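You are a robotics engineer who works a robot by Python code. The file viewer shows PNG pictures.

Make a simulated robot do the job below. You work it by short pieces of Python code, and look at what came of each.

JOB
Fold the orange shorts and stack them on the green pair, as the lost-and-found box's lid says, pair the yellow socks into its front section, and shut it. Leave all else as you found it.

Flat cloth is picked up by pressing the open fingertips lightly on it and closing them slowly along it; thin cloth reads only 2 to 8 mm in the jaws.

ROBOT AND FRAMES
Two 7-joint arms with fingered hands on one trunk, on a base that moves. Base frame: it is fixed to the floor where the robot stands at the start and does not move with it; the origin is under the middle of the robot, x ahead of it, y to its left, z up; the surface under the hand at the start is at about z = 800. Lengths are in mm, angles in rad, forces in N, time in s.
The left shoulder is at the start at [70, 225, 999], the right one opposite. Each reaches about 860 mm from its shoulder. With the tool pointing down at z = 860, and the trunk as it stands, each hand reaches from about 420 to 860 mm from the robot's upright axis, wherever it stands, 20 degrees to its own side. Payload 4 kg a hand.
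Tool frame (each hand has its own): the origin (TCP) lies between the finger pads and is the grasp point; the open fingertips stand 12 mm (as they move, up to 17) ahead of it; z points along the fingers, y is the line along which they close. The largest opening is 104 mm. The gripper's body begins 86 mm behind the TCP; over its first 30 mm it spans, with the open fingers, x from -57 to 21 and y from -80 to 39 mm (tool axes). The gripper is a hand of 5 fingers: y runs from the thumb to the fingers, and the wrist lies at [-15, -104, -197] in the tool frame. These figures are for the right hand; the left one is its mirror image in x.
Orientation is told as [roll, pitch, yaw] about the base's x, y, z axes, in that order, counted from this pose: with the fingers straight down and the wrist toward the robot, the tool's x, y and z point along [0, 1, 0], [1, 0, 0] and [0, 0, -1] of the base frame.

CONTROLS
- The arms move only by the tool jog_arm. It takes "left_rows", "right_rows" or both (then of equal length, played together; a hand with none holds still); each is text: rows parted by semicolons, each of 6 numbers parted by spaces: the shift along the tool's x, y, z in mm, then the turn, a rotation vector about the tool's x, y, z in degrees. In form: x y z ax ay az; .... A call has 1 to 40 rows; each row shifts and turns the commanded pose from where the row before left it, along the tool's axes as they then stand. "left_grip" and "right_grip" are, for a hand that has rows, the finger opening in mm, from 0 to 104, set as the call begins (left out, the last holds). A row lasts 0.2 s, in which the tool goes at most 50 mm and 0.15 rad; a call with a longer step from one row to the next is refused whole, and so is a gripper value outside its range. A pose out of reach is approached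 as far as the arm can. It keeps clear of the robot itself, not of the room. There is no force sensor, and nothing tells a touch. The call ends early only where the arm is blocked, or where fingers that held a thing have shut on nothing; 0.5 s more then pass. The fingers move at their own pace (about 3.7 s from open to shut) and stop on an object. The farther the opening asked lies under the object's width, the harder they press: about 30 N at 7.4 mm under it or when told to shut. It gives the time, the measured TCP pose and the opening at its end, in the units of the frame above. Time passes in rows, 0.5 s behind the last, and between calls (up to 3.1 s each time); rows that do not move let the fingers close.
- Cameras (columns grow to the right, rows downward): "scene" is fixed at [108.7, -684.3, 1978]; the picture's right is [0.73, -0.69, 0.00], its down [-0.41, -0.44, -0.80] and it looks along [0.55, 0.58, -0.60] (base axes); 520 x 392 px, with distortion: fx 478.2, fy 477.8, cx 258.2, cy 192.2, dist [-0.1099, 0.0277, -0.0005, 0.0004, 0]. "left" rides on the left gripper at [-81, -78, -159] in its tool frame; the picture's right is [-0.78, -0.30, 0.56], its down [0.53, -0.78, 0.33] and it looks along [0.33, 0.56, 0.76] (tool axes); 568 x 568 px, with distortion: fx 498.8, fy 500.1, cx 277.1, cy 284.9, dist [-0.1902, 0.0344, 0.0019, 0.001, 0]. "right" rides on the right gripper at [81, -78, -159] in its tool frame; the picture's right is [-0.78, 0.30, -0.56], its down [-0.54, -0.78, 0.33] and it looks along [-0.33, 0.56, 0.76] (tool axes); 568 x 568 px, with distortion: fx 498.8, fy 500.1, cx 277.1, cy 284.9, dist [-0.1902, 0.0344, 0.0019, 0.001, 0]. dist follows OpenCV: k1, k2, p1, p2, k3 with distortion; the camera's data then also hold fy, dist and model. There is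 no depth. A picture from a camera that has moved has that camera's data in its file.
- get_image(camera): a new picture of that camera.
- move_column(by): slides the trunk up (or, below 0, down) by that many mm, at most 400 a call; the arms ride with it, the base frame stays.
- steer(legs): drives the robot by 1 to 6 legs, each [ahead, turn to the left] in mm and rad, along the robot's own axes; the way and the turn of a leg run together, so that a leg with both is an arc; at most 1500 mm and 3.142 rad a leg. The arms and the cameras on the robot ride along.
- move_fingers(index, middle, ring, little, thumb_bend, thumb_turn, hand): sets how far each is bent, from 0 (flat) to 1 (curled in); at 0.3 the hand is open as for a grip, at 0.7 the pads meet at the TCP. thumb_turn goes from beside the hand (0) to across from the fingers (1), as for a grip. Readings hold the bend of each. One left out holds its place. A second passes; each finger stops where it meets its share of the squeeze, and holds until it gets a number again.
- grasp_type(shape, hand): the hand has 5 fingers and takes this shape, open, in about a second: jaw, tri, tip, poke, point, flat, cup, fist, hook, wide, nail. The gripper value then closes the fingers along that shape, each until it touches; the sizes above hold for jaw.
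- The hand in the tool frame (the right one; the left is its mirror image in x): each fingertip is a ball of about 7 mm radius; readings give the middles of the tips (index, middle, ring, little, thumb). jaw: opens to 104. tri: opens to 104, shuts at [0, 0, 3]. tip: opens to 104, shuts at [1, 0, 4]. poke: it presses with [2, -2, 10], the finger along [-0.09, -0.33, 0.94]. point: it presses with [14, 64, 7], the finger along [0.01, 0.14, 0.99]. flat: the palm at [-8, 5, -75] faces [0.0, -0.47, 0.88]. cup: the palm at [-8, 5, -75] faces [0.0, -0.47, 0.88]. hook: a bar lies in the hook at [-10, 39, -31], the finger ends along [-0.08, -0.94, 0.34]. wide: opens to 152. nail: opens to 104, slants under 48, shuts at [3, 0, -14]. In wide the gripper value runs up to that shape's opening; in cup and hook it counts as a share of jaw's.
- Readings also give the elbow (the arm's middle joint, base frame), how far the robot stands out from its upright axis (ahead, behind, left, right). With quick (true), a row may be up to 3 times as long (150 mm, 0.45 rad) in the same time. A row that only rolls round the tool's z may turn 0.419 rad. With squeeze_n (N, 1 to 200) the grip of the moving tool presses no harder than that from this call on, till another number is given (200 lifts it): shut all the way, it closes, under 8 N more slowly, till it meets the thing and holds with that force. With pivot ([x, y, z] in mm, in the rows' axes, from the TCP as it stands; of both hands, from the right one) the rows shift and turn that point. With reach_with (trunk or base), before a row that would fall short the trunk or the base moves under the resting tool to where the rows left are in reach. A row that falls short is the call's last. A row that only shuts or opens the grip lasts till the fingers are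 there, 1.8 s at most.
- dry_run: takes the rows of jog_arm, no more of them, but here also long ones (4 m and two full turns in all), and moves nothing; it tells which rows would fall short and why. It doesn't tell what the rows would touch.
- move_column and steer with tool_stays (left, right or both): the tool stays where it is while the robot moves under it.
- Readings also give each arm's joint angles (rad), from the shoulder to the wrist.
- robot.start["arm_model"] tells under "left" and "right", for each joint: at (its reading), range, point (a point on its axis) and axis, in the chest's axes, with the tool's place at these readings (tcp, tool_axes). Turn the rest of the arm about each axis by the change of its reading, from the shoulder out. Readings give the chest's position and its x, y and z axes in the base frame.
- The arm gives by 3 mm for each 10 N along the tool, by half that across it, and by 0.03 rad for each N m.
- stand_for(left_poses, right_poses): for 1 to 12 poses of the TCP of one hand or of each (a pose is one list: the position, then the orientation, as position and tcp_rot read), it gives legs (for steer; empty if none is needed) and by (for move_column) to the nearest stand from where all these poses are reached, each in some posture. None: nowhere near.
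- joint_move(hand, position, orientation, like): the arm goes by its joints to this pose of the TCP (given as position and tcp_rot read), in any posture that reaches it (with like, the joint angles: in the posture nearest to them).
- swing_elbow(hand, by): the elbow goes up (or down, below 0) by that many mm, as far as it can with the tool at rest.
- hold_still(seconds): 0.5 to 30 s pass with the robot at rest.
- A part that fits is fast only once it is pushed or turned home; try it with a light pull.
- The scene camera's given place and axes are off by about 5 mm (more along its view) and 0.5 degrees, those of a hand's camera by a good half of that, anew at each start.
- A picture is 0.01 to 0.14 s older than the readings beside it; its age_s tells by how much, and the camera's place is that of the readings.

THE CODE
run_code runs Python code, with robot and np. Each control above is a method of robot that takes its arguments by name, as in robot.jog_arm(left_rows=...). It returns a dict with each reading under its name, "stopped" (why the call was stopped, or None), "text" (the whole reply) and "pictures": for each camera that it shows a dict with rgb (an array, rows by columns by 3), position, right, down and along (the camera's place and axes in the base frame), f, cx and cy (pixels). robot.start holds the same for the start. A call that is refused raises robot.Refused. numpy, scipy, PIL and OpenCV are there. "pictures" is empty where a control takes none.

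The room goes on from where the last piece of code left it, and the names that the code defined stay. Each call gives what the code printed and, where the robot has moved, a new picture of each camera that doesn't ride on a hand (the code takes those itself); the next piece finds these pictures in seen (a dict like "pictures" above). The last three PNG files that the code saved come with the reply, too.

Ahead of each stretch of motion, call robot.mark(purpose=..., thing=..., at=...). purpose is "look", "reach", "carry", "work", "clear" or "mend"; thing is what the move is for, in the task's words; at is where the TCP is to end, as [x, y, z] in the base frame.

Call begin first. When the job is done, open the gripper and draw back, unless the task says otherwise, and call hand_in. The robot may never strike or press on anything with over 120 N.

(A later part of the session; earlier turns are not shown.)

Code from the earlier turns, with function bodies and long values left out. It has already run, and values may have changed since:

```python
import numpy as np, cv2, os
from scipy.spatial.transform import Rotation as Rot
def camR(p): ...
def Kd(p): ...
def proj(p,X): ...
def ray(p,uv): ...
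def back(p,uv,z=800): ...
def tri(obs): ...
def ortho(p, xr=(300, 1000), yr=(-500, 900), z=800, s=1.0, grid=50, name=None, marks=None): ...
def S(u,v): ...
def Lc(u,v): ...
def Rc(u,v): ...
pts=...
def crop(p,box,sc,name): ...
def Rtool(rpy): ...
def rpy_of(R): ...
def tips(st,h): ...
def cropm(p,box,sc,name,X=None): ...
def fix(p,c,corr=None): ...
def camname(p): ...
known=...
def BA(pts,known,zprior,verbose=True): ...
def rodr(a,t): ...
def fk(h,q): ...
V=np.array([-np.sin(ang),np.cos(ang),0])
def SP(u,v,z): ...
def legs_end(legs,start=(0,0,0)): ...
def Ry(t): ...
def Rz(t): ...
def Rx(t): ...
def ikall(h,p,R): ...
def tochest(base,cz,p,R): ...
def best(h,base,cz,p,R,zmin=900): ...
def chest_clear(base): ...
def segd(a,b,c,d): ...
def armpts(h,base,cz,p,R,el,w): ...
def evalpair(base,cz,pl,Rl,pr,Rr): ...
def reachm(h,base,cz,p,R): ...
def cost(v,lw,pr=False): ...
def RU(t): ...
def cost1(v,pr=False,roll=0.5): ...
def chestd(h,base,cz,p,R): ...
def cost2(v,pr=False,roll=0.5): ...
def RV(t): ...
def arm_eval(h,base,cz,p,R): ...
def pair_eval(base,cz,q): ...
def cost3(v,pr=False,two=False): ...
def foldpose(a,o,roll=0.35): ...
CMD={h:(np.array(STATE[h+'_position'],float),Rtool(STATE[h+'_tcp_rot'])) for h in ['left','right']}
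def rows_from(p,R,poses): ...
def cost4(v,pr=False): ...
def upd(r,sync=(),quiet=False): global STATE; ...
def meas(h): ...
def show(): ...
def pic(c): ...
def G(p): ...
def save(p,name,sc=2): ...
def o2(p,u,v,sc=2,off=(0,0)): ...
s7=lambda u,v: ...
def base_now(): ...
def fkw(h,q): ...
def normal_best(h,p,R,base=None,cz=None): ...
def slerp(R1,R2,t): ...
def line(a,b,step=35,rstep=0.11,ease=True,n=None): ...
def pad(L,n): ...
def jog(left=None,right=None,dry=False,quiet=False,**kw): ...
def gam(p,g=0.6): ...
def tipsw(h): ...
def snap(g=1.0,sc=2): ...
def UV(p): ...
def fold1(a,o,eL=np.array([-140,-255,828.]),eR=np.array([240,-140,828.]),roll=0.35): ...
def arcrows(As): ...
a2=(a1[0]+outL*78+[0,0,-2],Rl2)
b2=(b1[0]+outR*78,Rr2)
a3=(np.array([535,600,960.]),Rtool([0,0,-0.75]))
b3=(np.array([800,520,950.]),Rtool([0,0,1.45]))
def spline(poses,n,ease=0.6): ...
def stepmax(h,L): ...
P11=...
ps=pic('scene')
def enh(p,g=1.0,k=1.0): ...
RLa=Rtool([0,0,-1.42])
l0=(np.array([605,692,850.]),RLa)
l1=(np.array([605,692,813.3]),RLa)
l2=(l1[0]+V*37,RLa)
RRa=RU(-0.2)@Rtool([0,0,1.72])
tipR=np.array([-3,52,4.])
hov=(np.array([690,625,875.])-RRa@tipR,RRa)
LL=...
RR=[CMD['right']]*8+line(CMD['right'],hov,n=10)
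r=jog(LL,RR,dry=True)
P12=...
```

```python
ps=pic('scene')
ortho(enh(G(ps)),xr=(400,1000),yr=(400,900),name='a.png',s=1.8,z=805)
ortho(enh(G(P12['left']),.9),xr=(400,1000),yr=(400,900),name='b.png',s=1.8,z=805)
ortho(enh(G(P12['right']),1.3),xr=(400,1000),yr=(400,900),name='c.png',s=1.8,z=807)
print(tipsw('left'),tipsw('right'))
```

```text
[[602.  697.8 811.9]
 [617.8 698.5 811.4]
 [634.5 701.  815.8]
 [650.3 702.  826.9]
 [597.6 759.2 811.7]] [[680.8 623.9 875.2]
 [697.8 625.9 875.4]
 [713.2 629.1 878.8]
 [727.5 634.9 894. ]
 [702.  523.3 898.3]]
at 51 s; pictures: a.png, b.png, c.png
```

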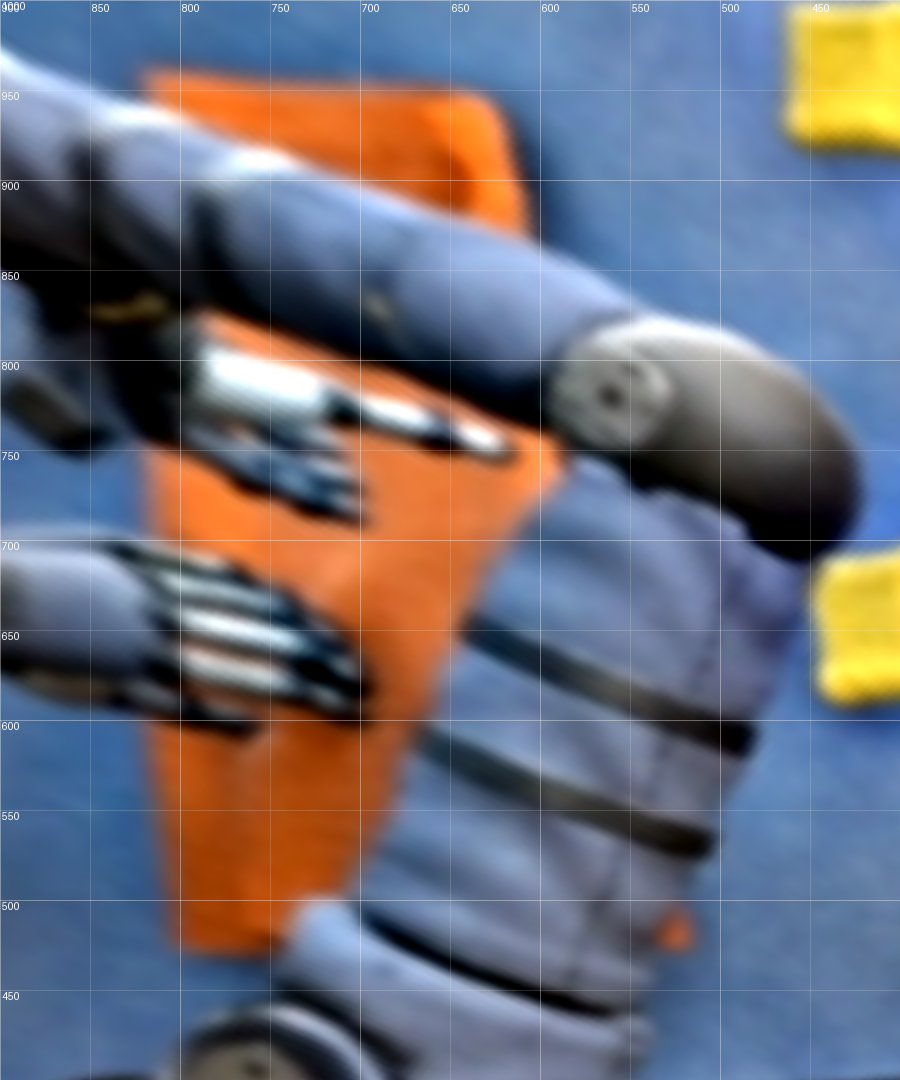

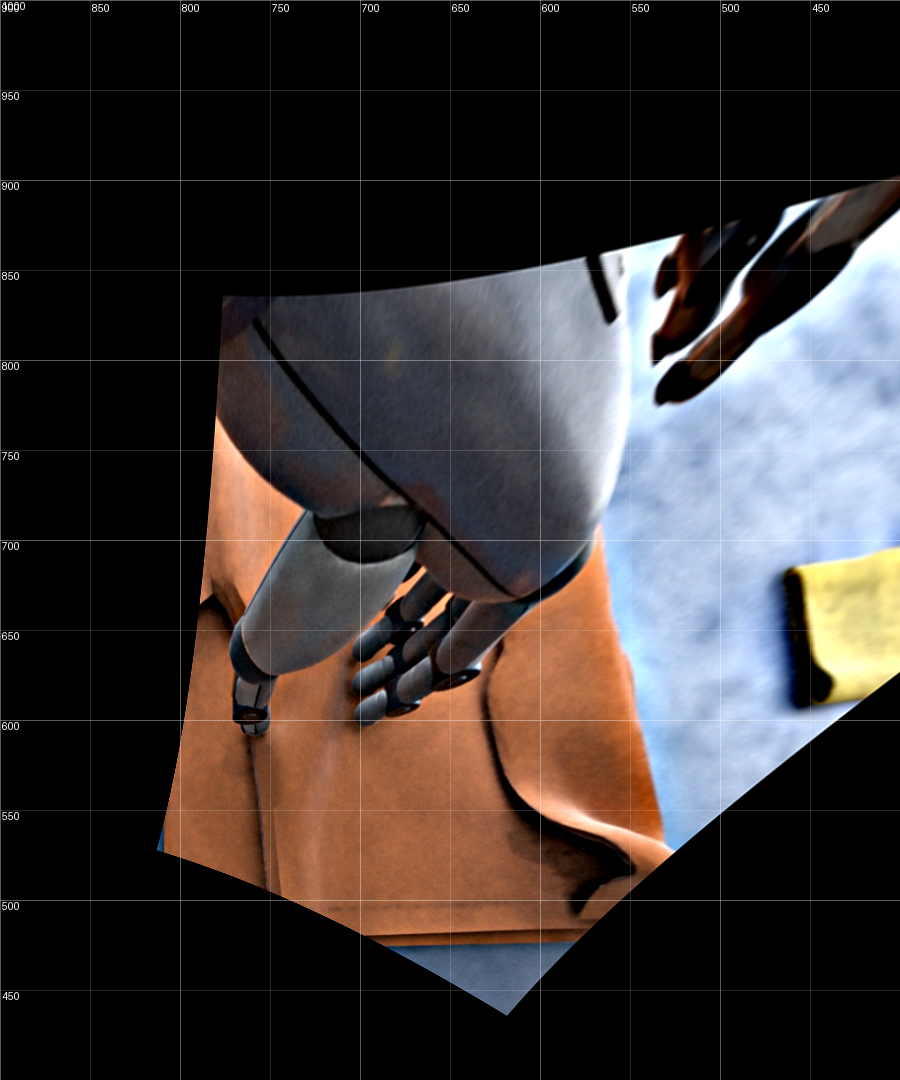

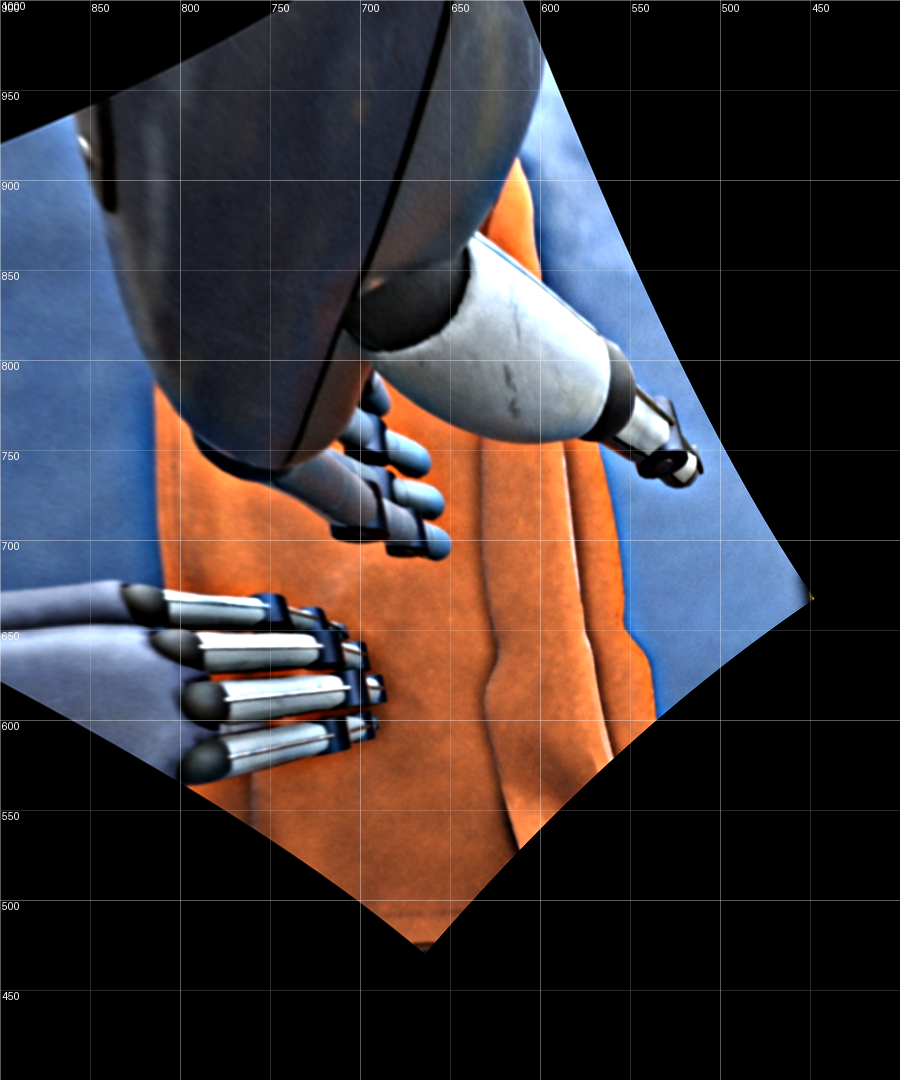

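```python
RRb=RU(-0.2)@Rtool([0,0,1.68])
def TP(p,R,off): return (np.array(p,float)-R@off,R)
r1=TP([618,547,806.5],RRb,tipR)
RR=spline([CMD['right'],TP([630,552,850],RRb,tipR),TP([618,547,815],RRb,tipR)],7,ease=.4)+[TP([618,547,809],RRb,tipR),r1,r1]
l2b=(l2[0]+[0,0,1.2],RLa); l3=(l2b[0]+[0,48,0],RLa)
LL=[l2]*9+[l2b]+line(l2b,l3,n=7)
for i in [6,9,16]: print(np.round(pair_eval(*base_now(),[*LL[i],*pad(RR,17)[i]]),2))
r=jog(LL,RR,dry=True)
if 'short' not in r['text']:
    robot.mark(purpose='mend',thing='orange shorts',at=l3[0].tolist())
    jog(LL,RR); P13=snap(.85)
    ortho(enh(G(pic('scene'))),xr=(400,1000),yr=(400,900),name='c.png',s=1.8,z=805)
    print(tipsw('left'),tipsw('right'))
```

```text
[0.87 0.37 0.69 0.74]
[0.87 0.37 0.69 0.74]
[0.87 0.37 1.01 0.74]
every row is in reach
t 55.2 base [155.1, 558.4, 0.401] chest [156.1, 557.6, 1072.2] out [590.0, 270.0, 450.0, 600.0]
  left [601.5 776.5 815.5] [ 0.    -0.004 -1.417] gap 44.8 err [-0.7 -0.4  1. ] 0.005 q [ 1.42  0.56 -1.54  1.58  1.95 -1.09 -0.93]
  right [620.4 497.6 822.4] [0.    0.187 1.682] gap 89.7 err [-0.1  0.8  1.6] 0.015 q [ 1.46  1.25 -1.57  2.14  1.68 -1.08 -0.44]
EXTRA ["left joints allow a turn about the tool's z of: [2.269, -3.491]", "right joints allow a turn about the tool's z of: [2.793, -2.967]"]
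[[599.9 746.1 811.8]
 [617.3 750.1 813. ]
 [633.7 750.2 816.1]
 [649.6 751.3 827.2]
 [595.4 806.9 812. ]] [[609.  547.  808.7]
 [626.  548.3 809.1]
 [641.4 550.9 812.7]
 [655.7 556.  828.1]
 [626.4 445.3 830.3]]
at 55 s; pictures: scene, a.png, b.png, c.png
```

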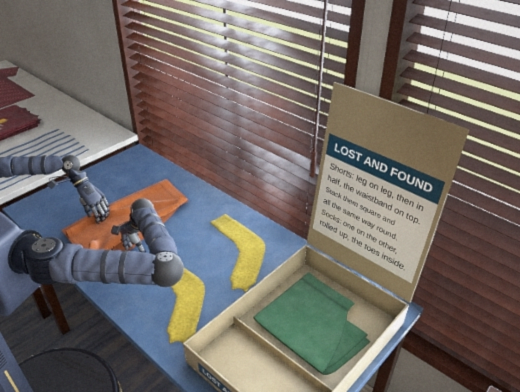

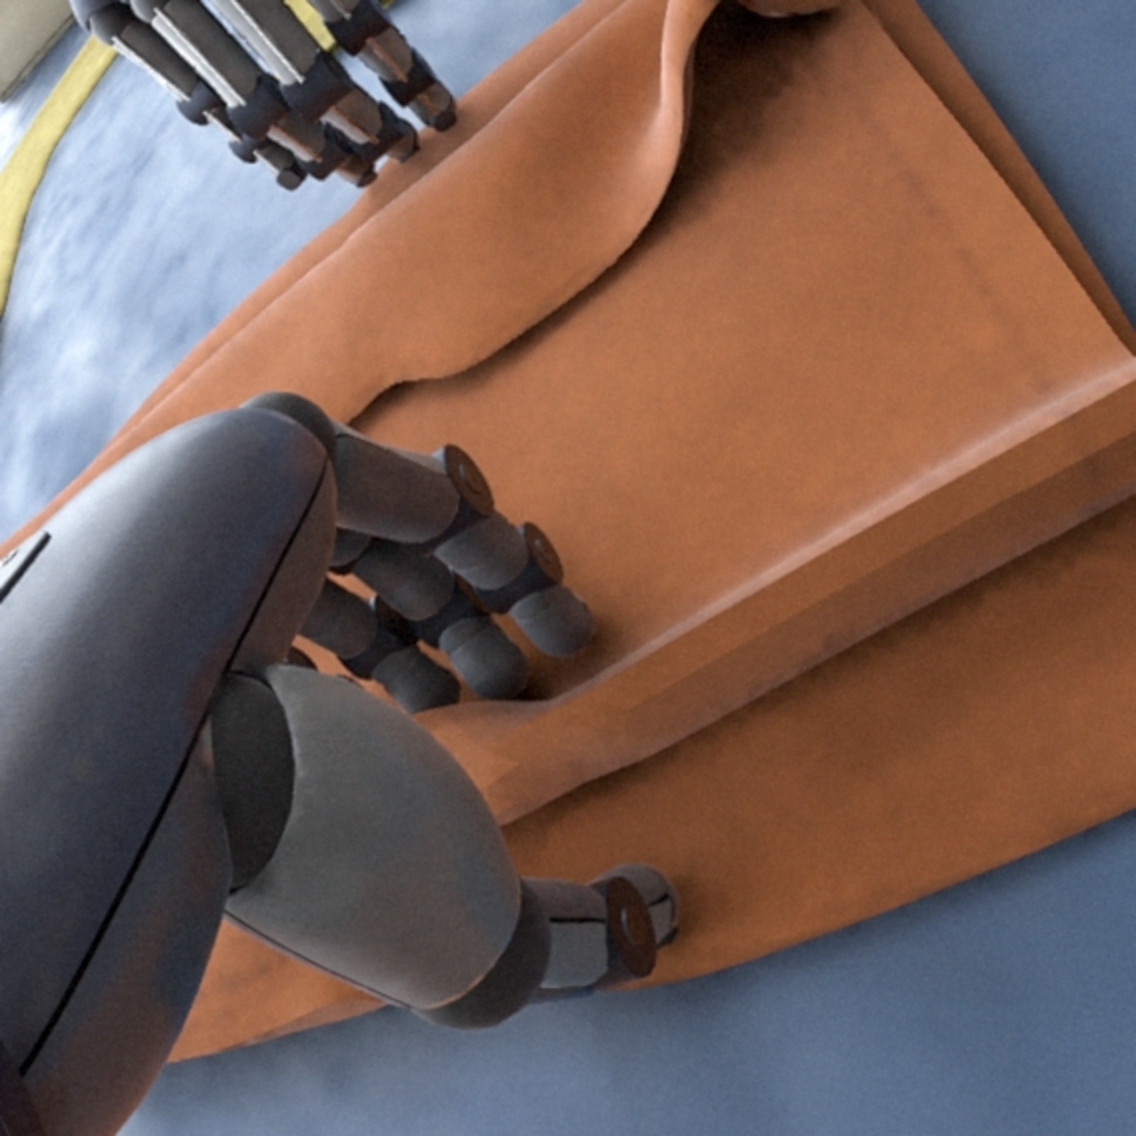

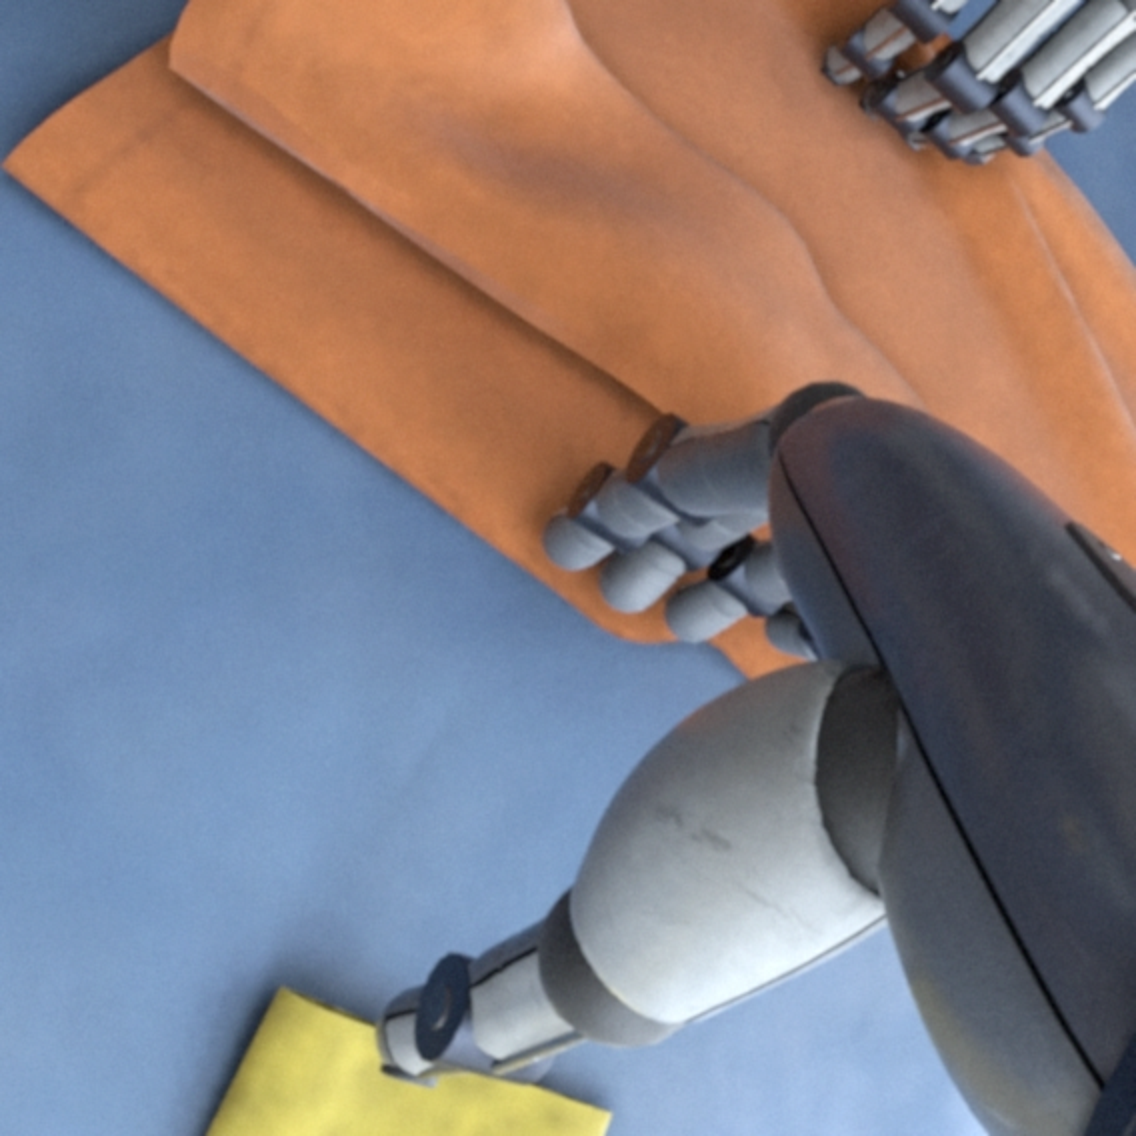

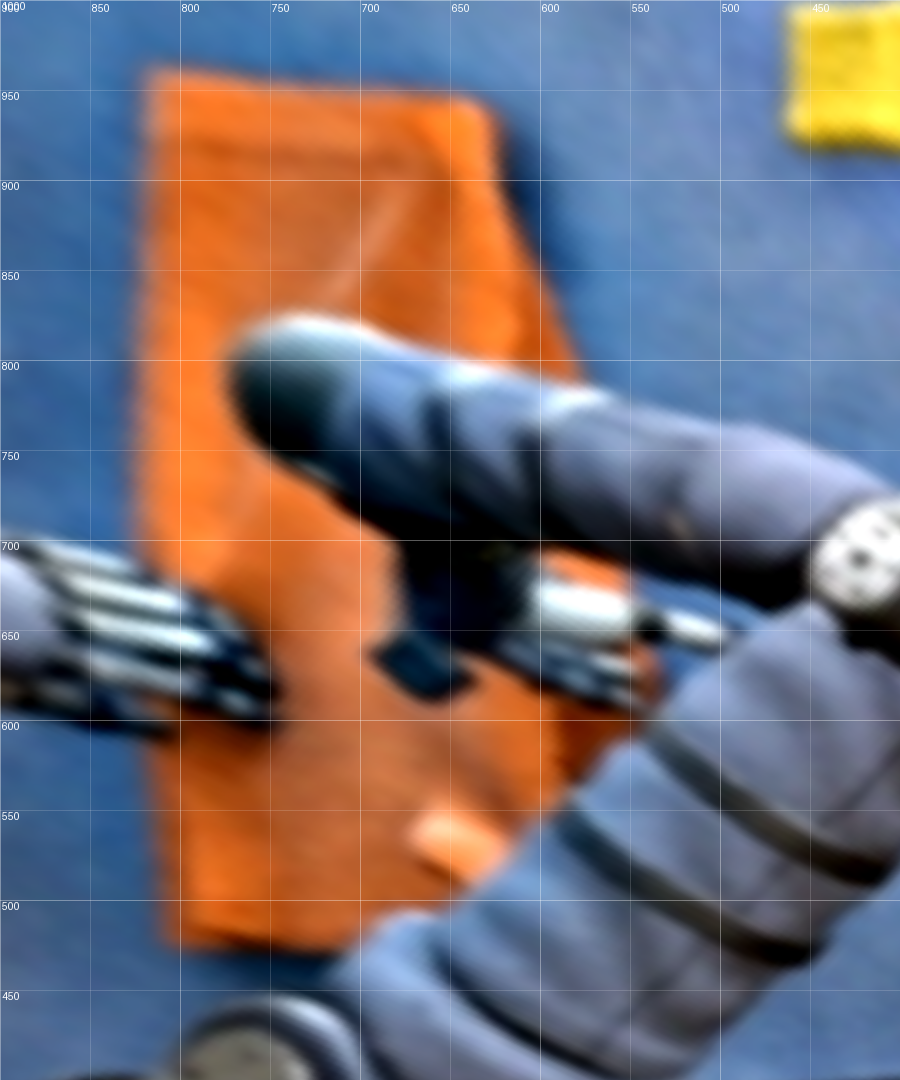

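```python
ortho(enh(G(P13['left']),.9),xr=(420,820),yr=(480,860),name='a.png',s=2.5,z=806)
ortho(enh(G(P13['right']),1.3),xr=(420,820),yr=(480,860),name='b.png',s=2.5,z=806)
```

```text
at 55 s; pictures: a.png, b.png
```

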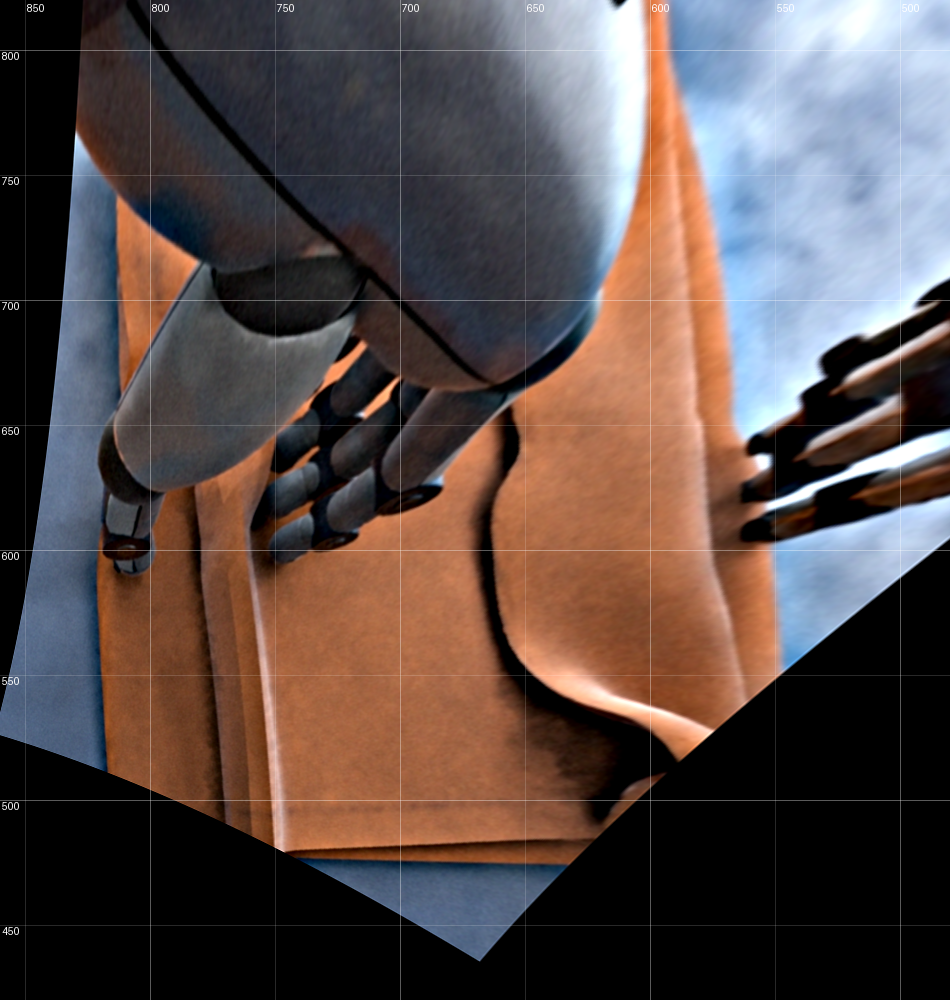

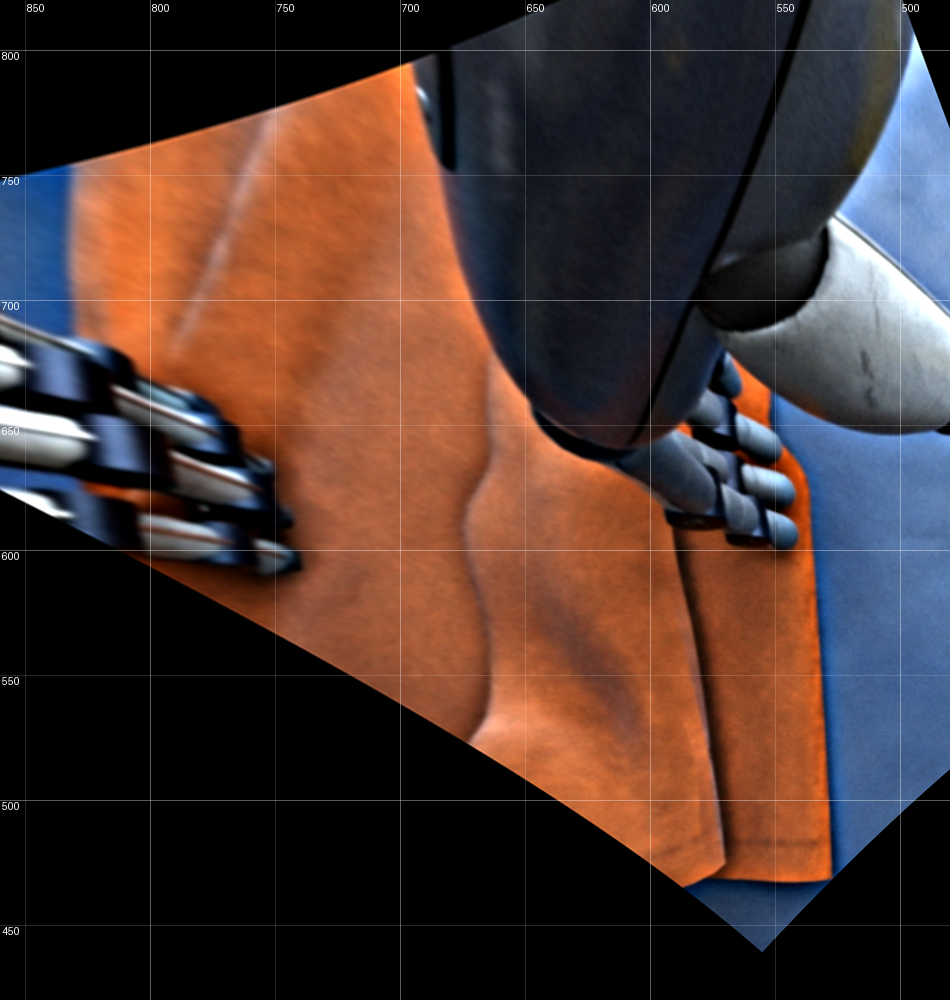

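```python
nout=np.array([0.12,-0.993,0])
s0=np.array([680,673,812.2]); s1=s0+nout*158; s1[2]=811
RR=spline([CMD['right'],TP([622,556,835],RRb,tipR),TP([652,615,852],RRa,tipR),TP([677,668,835],RRa,tipR),TP(s0,RRa,tipR)],10,ease=.6)+line(TP(s0,RRa,tipR),TP(s1,RRa,tipR),n=13)
l4=(l3[0]*[1,1,0]+[0,0,812.8],RLa)
LL=[l4]*len(RR)
print(stepmax('right',RR))
for i in [5,9,22]: print(np.round(pair_eval(*base_now(),[*LL[i],*RR[i]]),2))
r=jog(LL,RR,dry=True)
if 'short' not in r['text']:
    robot.mark(purpose='mend',thing='orange shorts',at=RR[-1][0].tolist())
    jog(LL,RR); P14=snap(.85)
    ortho(enh(G(pic('scene'))),xr=(400,1000),yr=(400,900),name='c.png',s=1.8,z=805)
    print(tipsw('left'),tipsw('right'))
```

```text
(27, np.float64(0.014))
[0.87 0.63 0.55 1.09]
[0.87 0.78 0.3  1.3 ]
[0.87 0.7  1.31 1.35]
every row is in reach
t 60.3 base [155.1, 558.4, 0.401] chest [156.3, 557.8, 1071.4] out [590.0, 270.0, 450.0, 590.0]
  left [601.5 776.4 815.1] [ 0.    -0.005 -1.419] gap 45.1 err [-0.7 -0.5  2.3] 0.005 q [ 1.42  0.56 -1.54  1.58  1.95 -1.09 -0.93]
  right [702.9 466.3 825.5] [0.012 0.199 1.717] gap 91.2 err [-0.7  0.2  0.2] 0.005 q [ 1.48  1.2  -1.55  1.82  1.83 -1.18 -0.76]
EXTRA ["left joints allow a turn about the tool's z of: [2.269, -3.491]", "right joints allow a turn about the tool's z of: [3.142, -2.618]"]
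[[599.7 745.6 811.3]
 [616.3 748.3 811.1]
 [633.7 750.1 815.8]
 [649.6 751.1 826.9]
 [597.  806.7 812.5]] [[689.7 515.1 811.3]
 [706.7 517.  811.5]
 [722.1 520.2 814.9]
 [736.4 525.9 830.1]
 [710.7 414.3 834.1]]
at 60 s; pictures: scene, a.png, b.png, c.png
```

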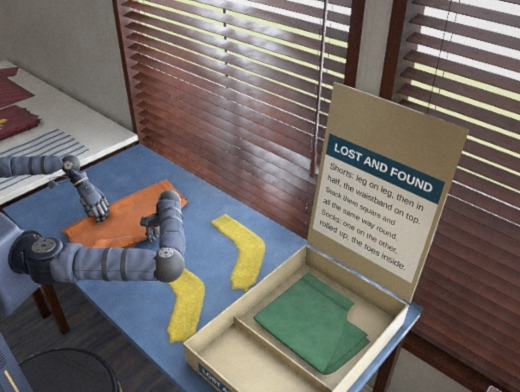

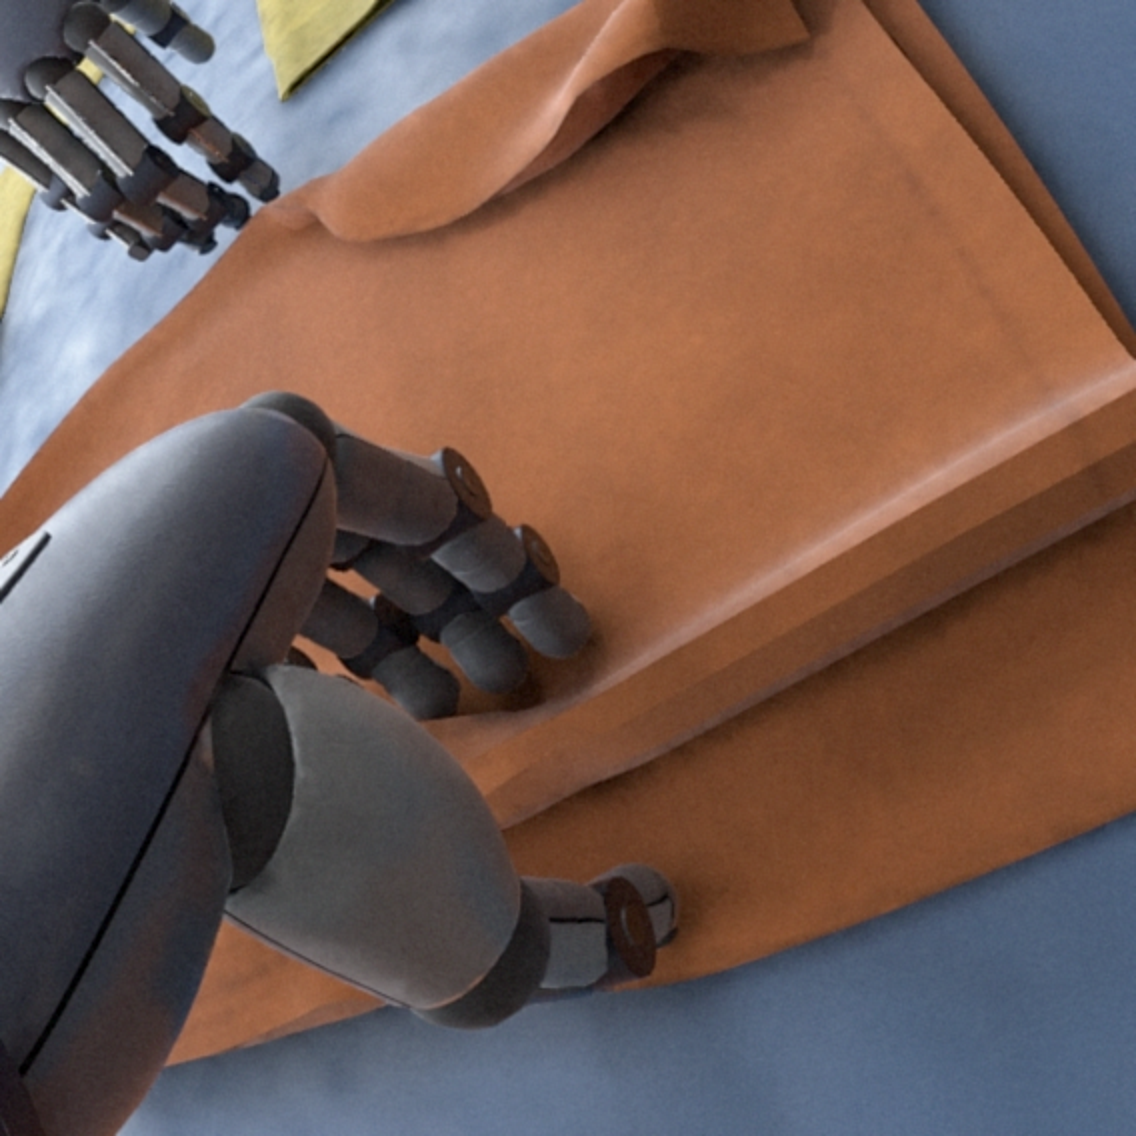

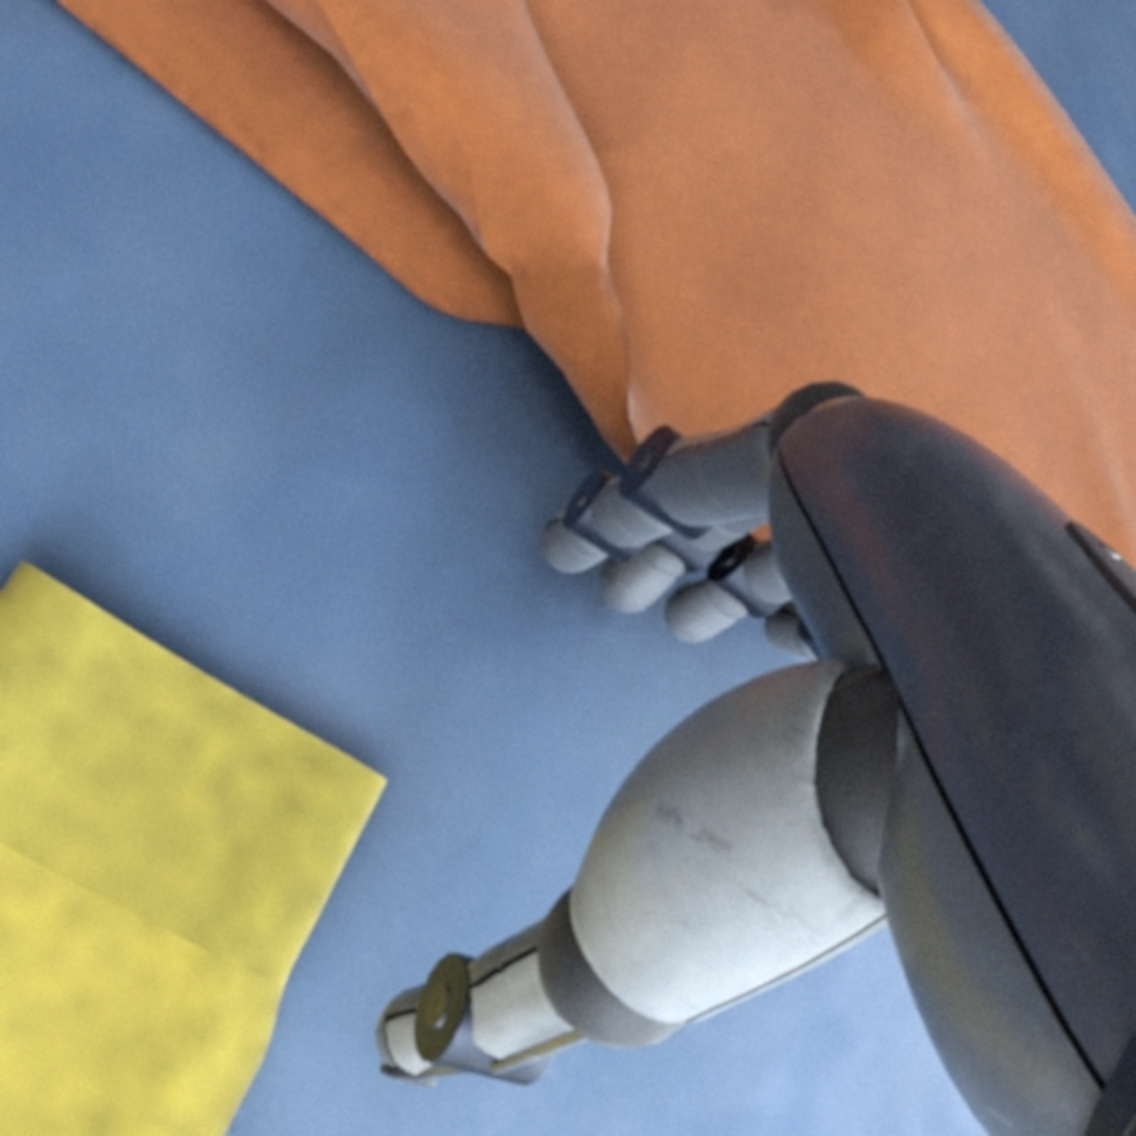

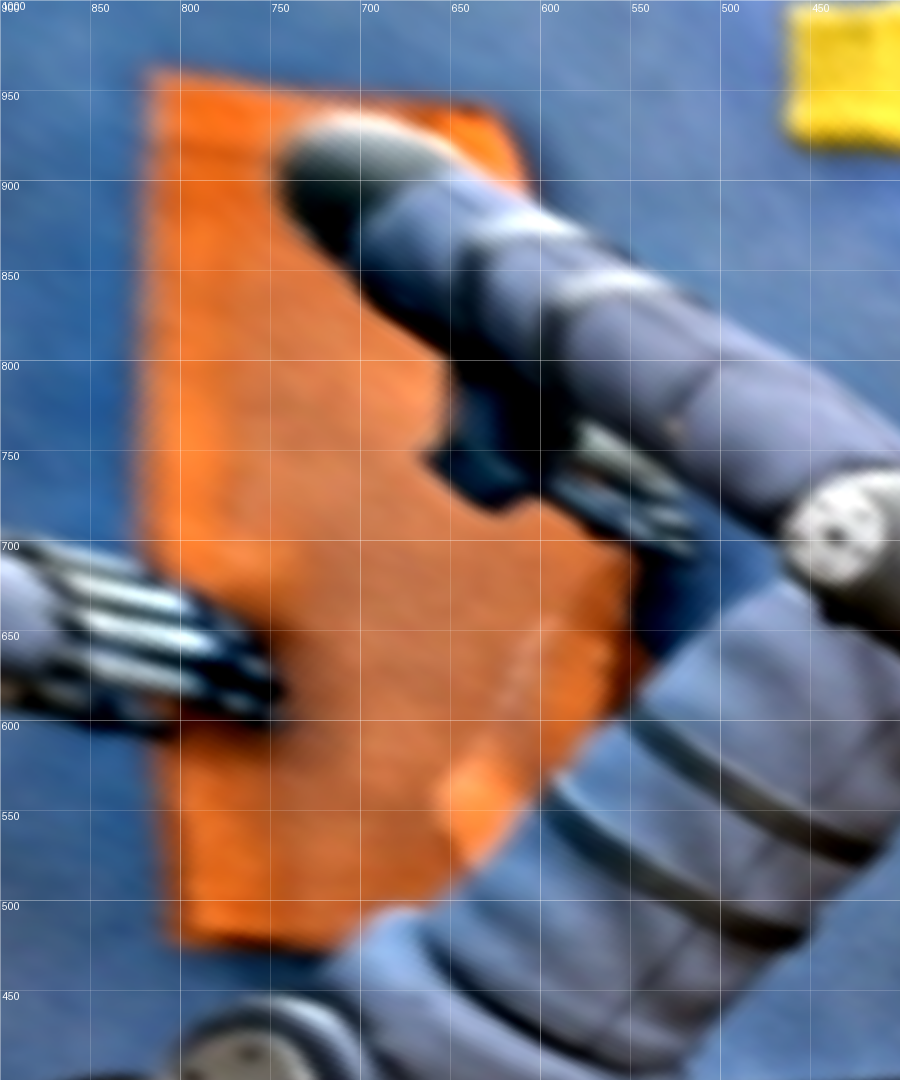

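```python
show()
P14={c:pic(c) for c in ['left','right','scene']}
ortho(enh(G(P14['left']),.9),xr=(420,820),yr=(480,860),name='a.png',s=2.5,z=806)
ortho(enh(G(P14['right']),1.3),xr=(420,820),yr=(480,860),name='b.png',s=2.5,z=806)
cropm(P14['left'],(0,0,200,160),6,'c.png',None)
print(proj(G(P14['left']),tipsw('right')))
```

```text
t 60.3 base [155.1, 558.4, 0.401] chest [156.3, 557.8, 1071.4] out [590.0, 270.0, 450.0, 590.0]
  left [601.5 776.4 815.1] [ 0.    -0.005 -1.419] gap 45.1 err [-0.7 -0.5  2.3] 0.005 q [ 1.42  0.56 -1.54  1.58  1.95 -1.09 -0.93]
  right [702.9 466.3 825.5] [0.012 0.199 1.717] gap 91.2 err [-0.7  0.2  0.2] 0.005 q [ 1.48  1.2  -1.55  1.82  1.83 -1.18 -0.76]
[[129.26137052  87.14249945]
 [113.95835984 101.28235385]
 [ 97.35148981 112.81178244]
 [ 69.73340373 117.61340606]
 [ 96.69285705  18.89204454]]
at 60 s; pictures: a.png, b.png, c.png
```

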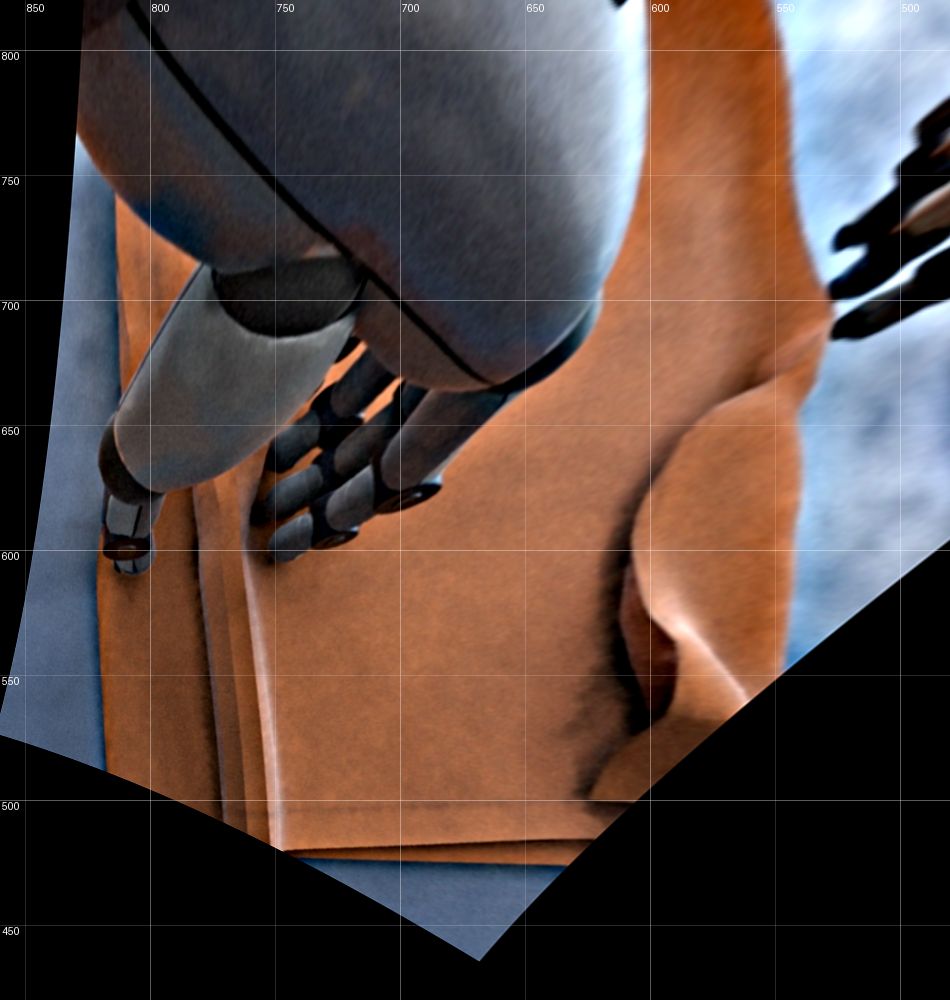

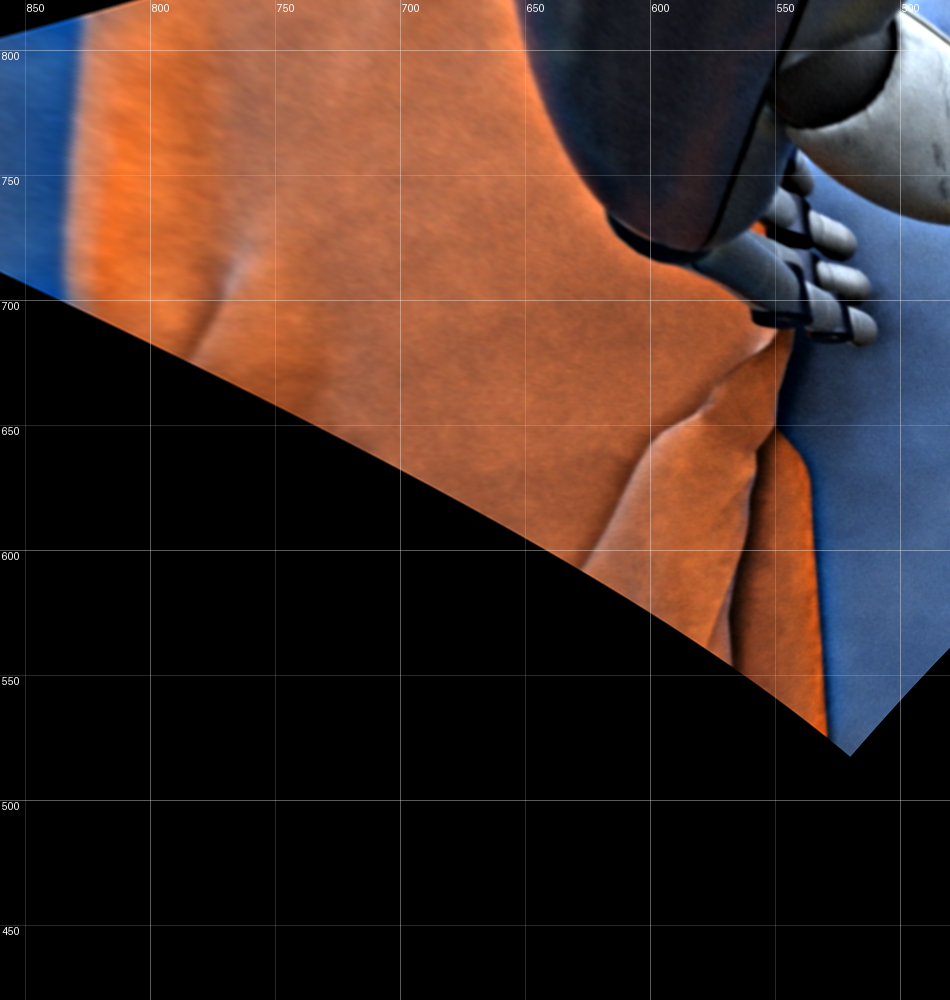

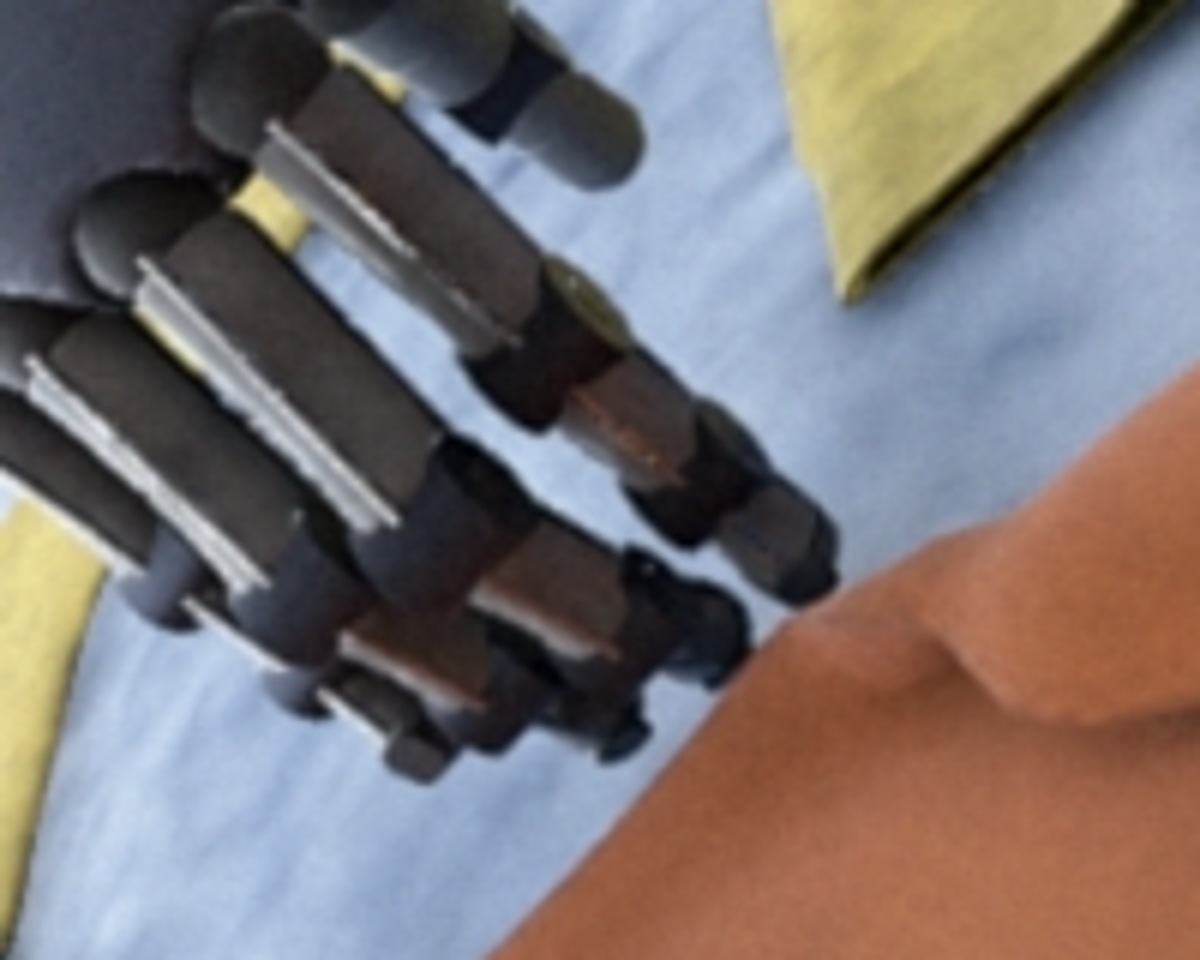

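```python
tr_=tipsw('right')
known+= [(P14['left'],tr_[0],(130.3,89.5),1.0),(P14['left'],tr_[4],(97.8,22.0),1.0)]
zprior={'tabFL':(800.3,1.0),'toe':(804,3),'crotch':(802,2),'seam':(803,2)}
pts.pop('band')
CORR,XP=BA(pts,known,zprior)
RRc=RU(-0.2)@Rtool([0,0,1.72])
s0=np.array([520,640,814.]); s1=np.array([512,488,811.])
RR=spline([CMD['right'],TP([680,522,838],RRc,tipR),TP([595,585,868],RRc,tipR),TP([528,638,845],RRc,tipR),TP(s0,RRc,tipR)],12,ease=.6)+line(TP(s0,RRc,tipR),TP(s1,RRc,tipR),n=12)
LL=[l4]*len(RR)
print(stepmax('right',RR))
for i in [5,9,11,17,23]: print(np.round(pair_eval(*base_now(),[*LL[i],*RR[i]]),2))
r=jog(LL,RR,dry=True)
```

```text
cost 14.758913081150379 124
scene [ 0.5 -3.1 -0.8] [-0.49  0.45  0.45]
left [-0.4 -2.3  0.1] [ 0.27 -0.18 -0.01]
right [ 1.4 -0.3  3.3] [-0.14  0.09  0.16]
g_nl [733.3   6.4 815.5] [[0.0, -0.0], [0.0, 0.1]]
g_fl [992.7  22.1 818.3] [[0.4, 0.4], [0.2, -0.4]]
g_wr [1002.1 -167.2  814.2] [[0.2, -0.6], [0.1, 0.6], [0.2, 0.6]]
g_h1 [ 937.  -268.   811.2] [[-0.3, 0.5], [0.1, -0.3], [0.1, -0.7]]
g_h2 [ 924.6 -288.1  808.3] [[-0.2, 0.2], [-0.3, -0.2], [0.2, -0.0]]
rim_fl [1025.6   68.2  889.2] [[0.4, -0.9], [0.7, 0.4], [-0.4, 0.3]]
rim_fr [1060.4 -314.1  886.8] [[-0.1, 0.2], [0.1, -0.3]]
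crotch [652.  795.3 800.7] [[-0.7, 0.5], [0.6, 0.2], [0.0, 0.5], [-0.5, -0.1]]
toe [496.  111.5 802. ] [[-0.8, -0.2], [0.4, -0.9]]
label_bl [1039.5   56.6  963.5] [[0.1, -0.2], [0.2, 0.2]]
label_br [1066.1 -300.8  964. ] [[0.1, -0.4], [-0.2, 0.5]]
rim_nl [494.2  25.4 888.7] [[0.1, -0.1], [0.0, 0.2]]
waistL [ 924.2 1010.6  814.5] [[0.0, 0.1], [-0.7, -0.1], [-0.2, -0.7], [0.3, 0.4]]
tabFL [1041.5 1164.3  800.4] [[0.5, -0.1], [-0.4, 0.5], [0.4, -0.3], [-0.4, -0.0]]
hemL [ 439.9 1096.6  805.2] [[-0.0, 0.2], [-0.5, 0.2], [-0.1, -0.1]]
seam [878.3 813.9 803.7] [[0.1, 0.3], [-0.1, 0.1]]
(32, np.float64(0.0))
[0.87 0.37 0.86 0.67]
[0.87 0.19 0.51 0.27]
[0.87 0.18 0.49 0.23]
[0.87 0.06 0.97 0.09]
[0.87 0.01 1.47 0.29]
every row is in reach
at 60 s; pictures: scene
```

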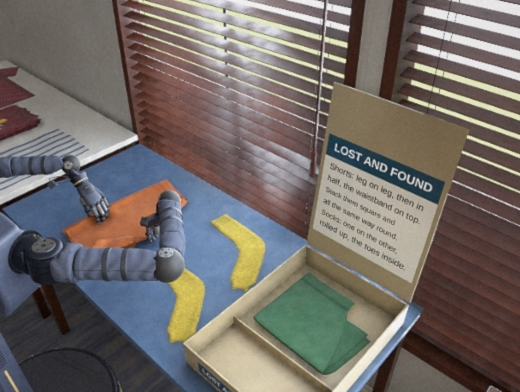

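```python
RRc=RU(-0.2)@Rtool([0,0,1.88])
s0=np.array([522,641,814.]); s1=np.array([518,492,811.])
RR=spline([CMD['right'],TP([680,522,838],RRa,tipR),TP([595,585,868],RRc,tipR),TP([530,639,845],RRc,tipR),TP(s0,RRc,tipR)],12,ease=.6)+line(TP(s0,RRc,tipR),TP(s1,RRc,tipR),n=12)
LL=[l4]*len(RR)
r=jog(LL,RR,dry=True)
if 'short' not in r['text']:
    robot.mark(purpose='mend',thing='orange shorts',at=RR[-1][0].tolist())
    jog(LL,RR); P15=snap(.85)
    ortho(enh(G(pic('scene'))),xr=(400,1000),yr=(400,900),name='c.png',s=1.8,z=805)
    print(tipsw('right'))
```

```text
every row is in reach
t 65.6 base [155.1, 558.4, 0.401] chest [156.4, 557.8, 1075.4] out [590.0, 270.0, 450.0, 620.0]
  left [601.4 776.5 815. ] [ 0.    -0.004 -1.419] gap 44.9 err [-0.8 -0.4  2.2] 0.004 q [ 1.42  0.56 -1.55  1.58  1.95 -1.08 -0.93]
  right [530.3 444.1 825.1] [0.047 0.194 1.883] gap 91.4 err [-0.5  0.7 -0. ] 0.002 q [ 1.42  1.48 -1.57  2.4   1.75 -1.13 -0.62]
EXTRA ["left joints allow a turn about the tool's z of: [2.269, -3.491]", "right joints allow a turn about the tool's z of: [0.175, -3.316]"]
[[509.1 490.1 811.3]
 [525.5 494.7 810.9]
 [540.3 500.3 813.8]
 [554.  508.3 828.5]
 [546.6 394.1 833.4]]
at 66 s; pictures: scene, a.png, b.png, c.png
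```

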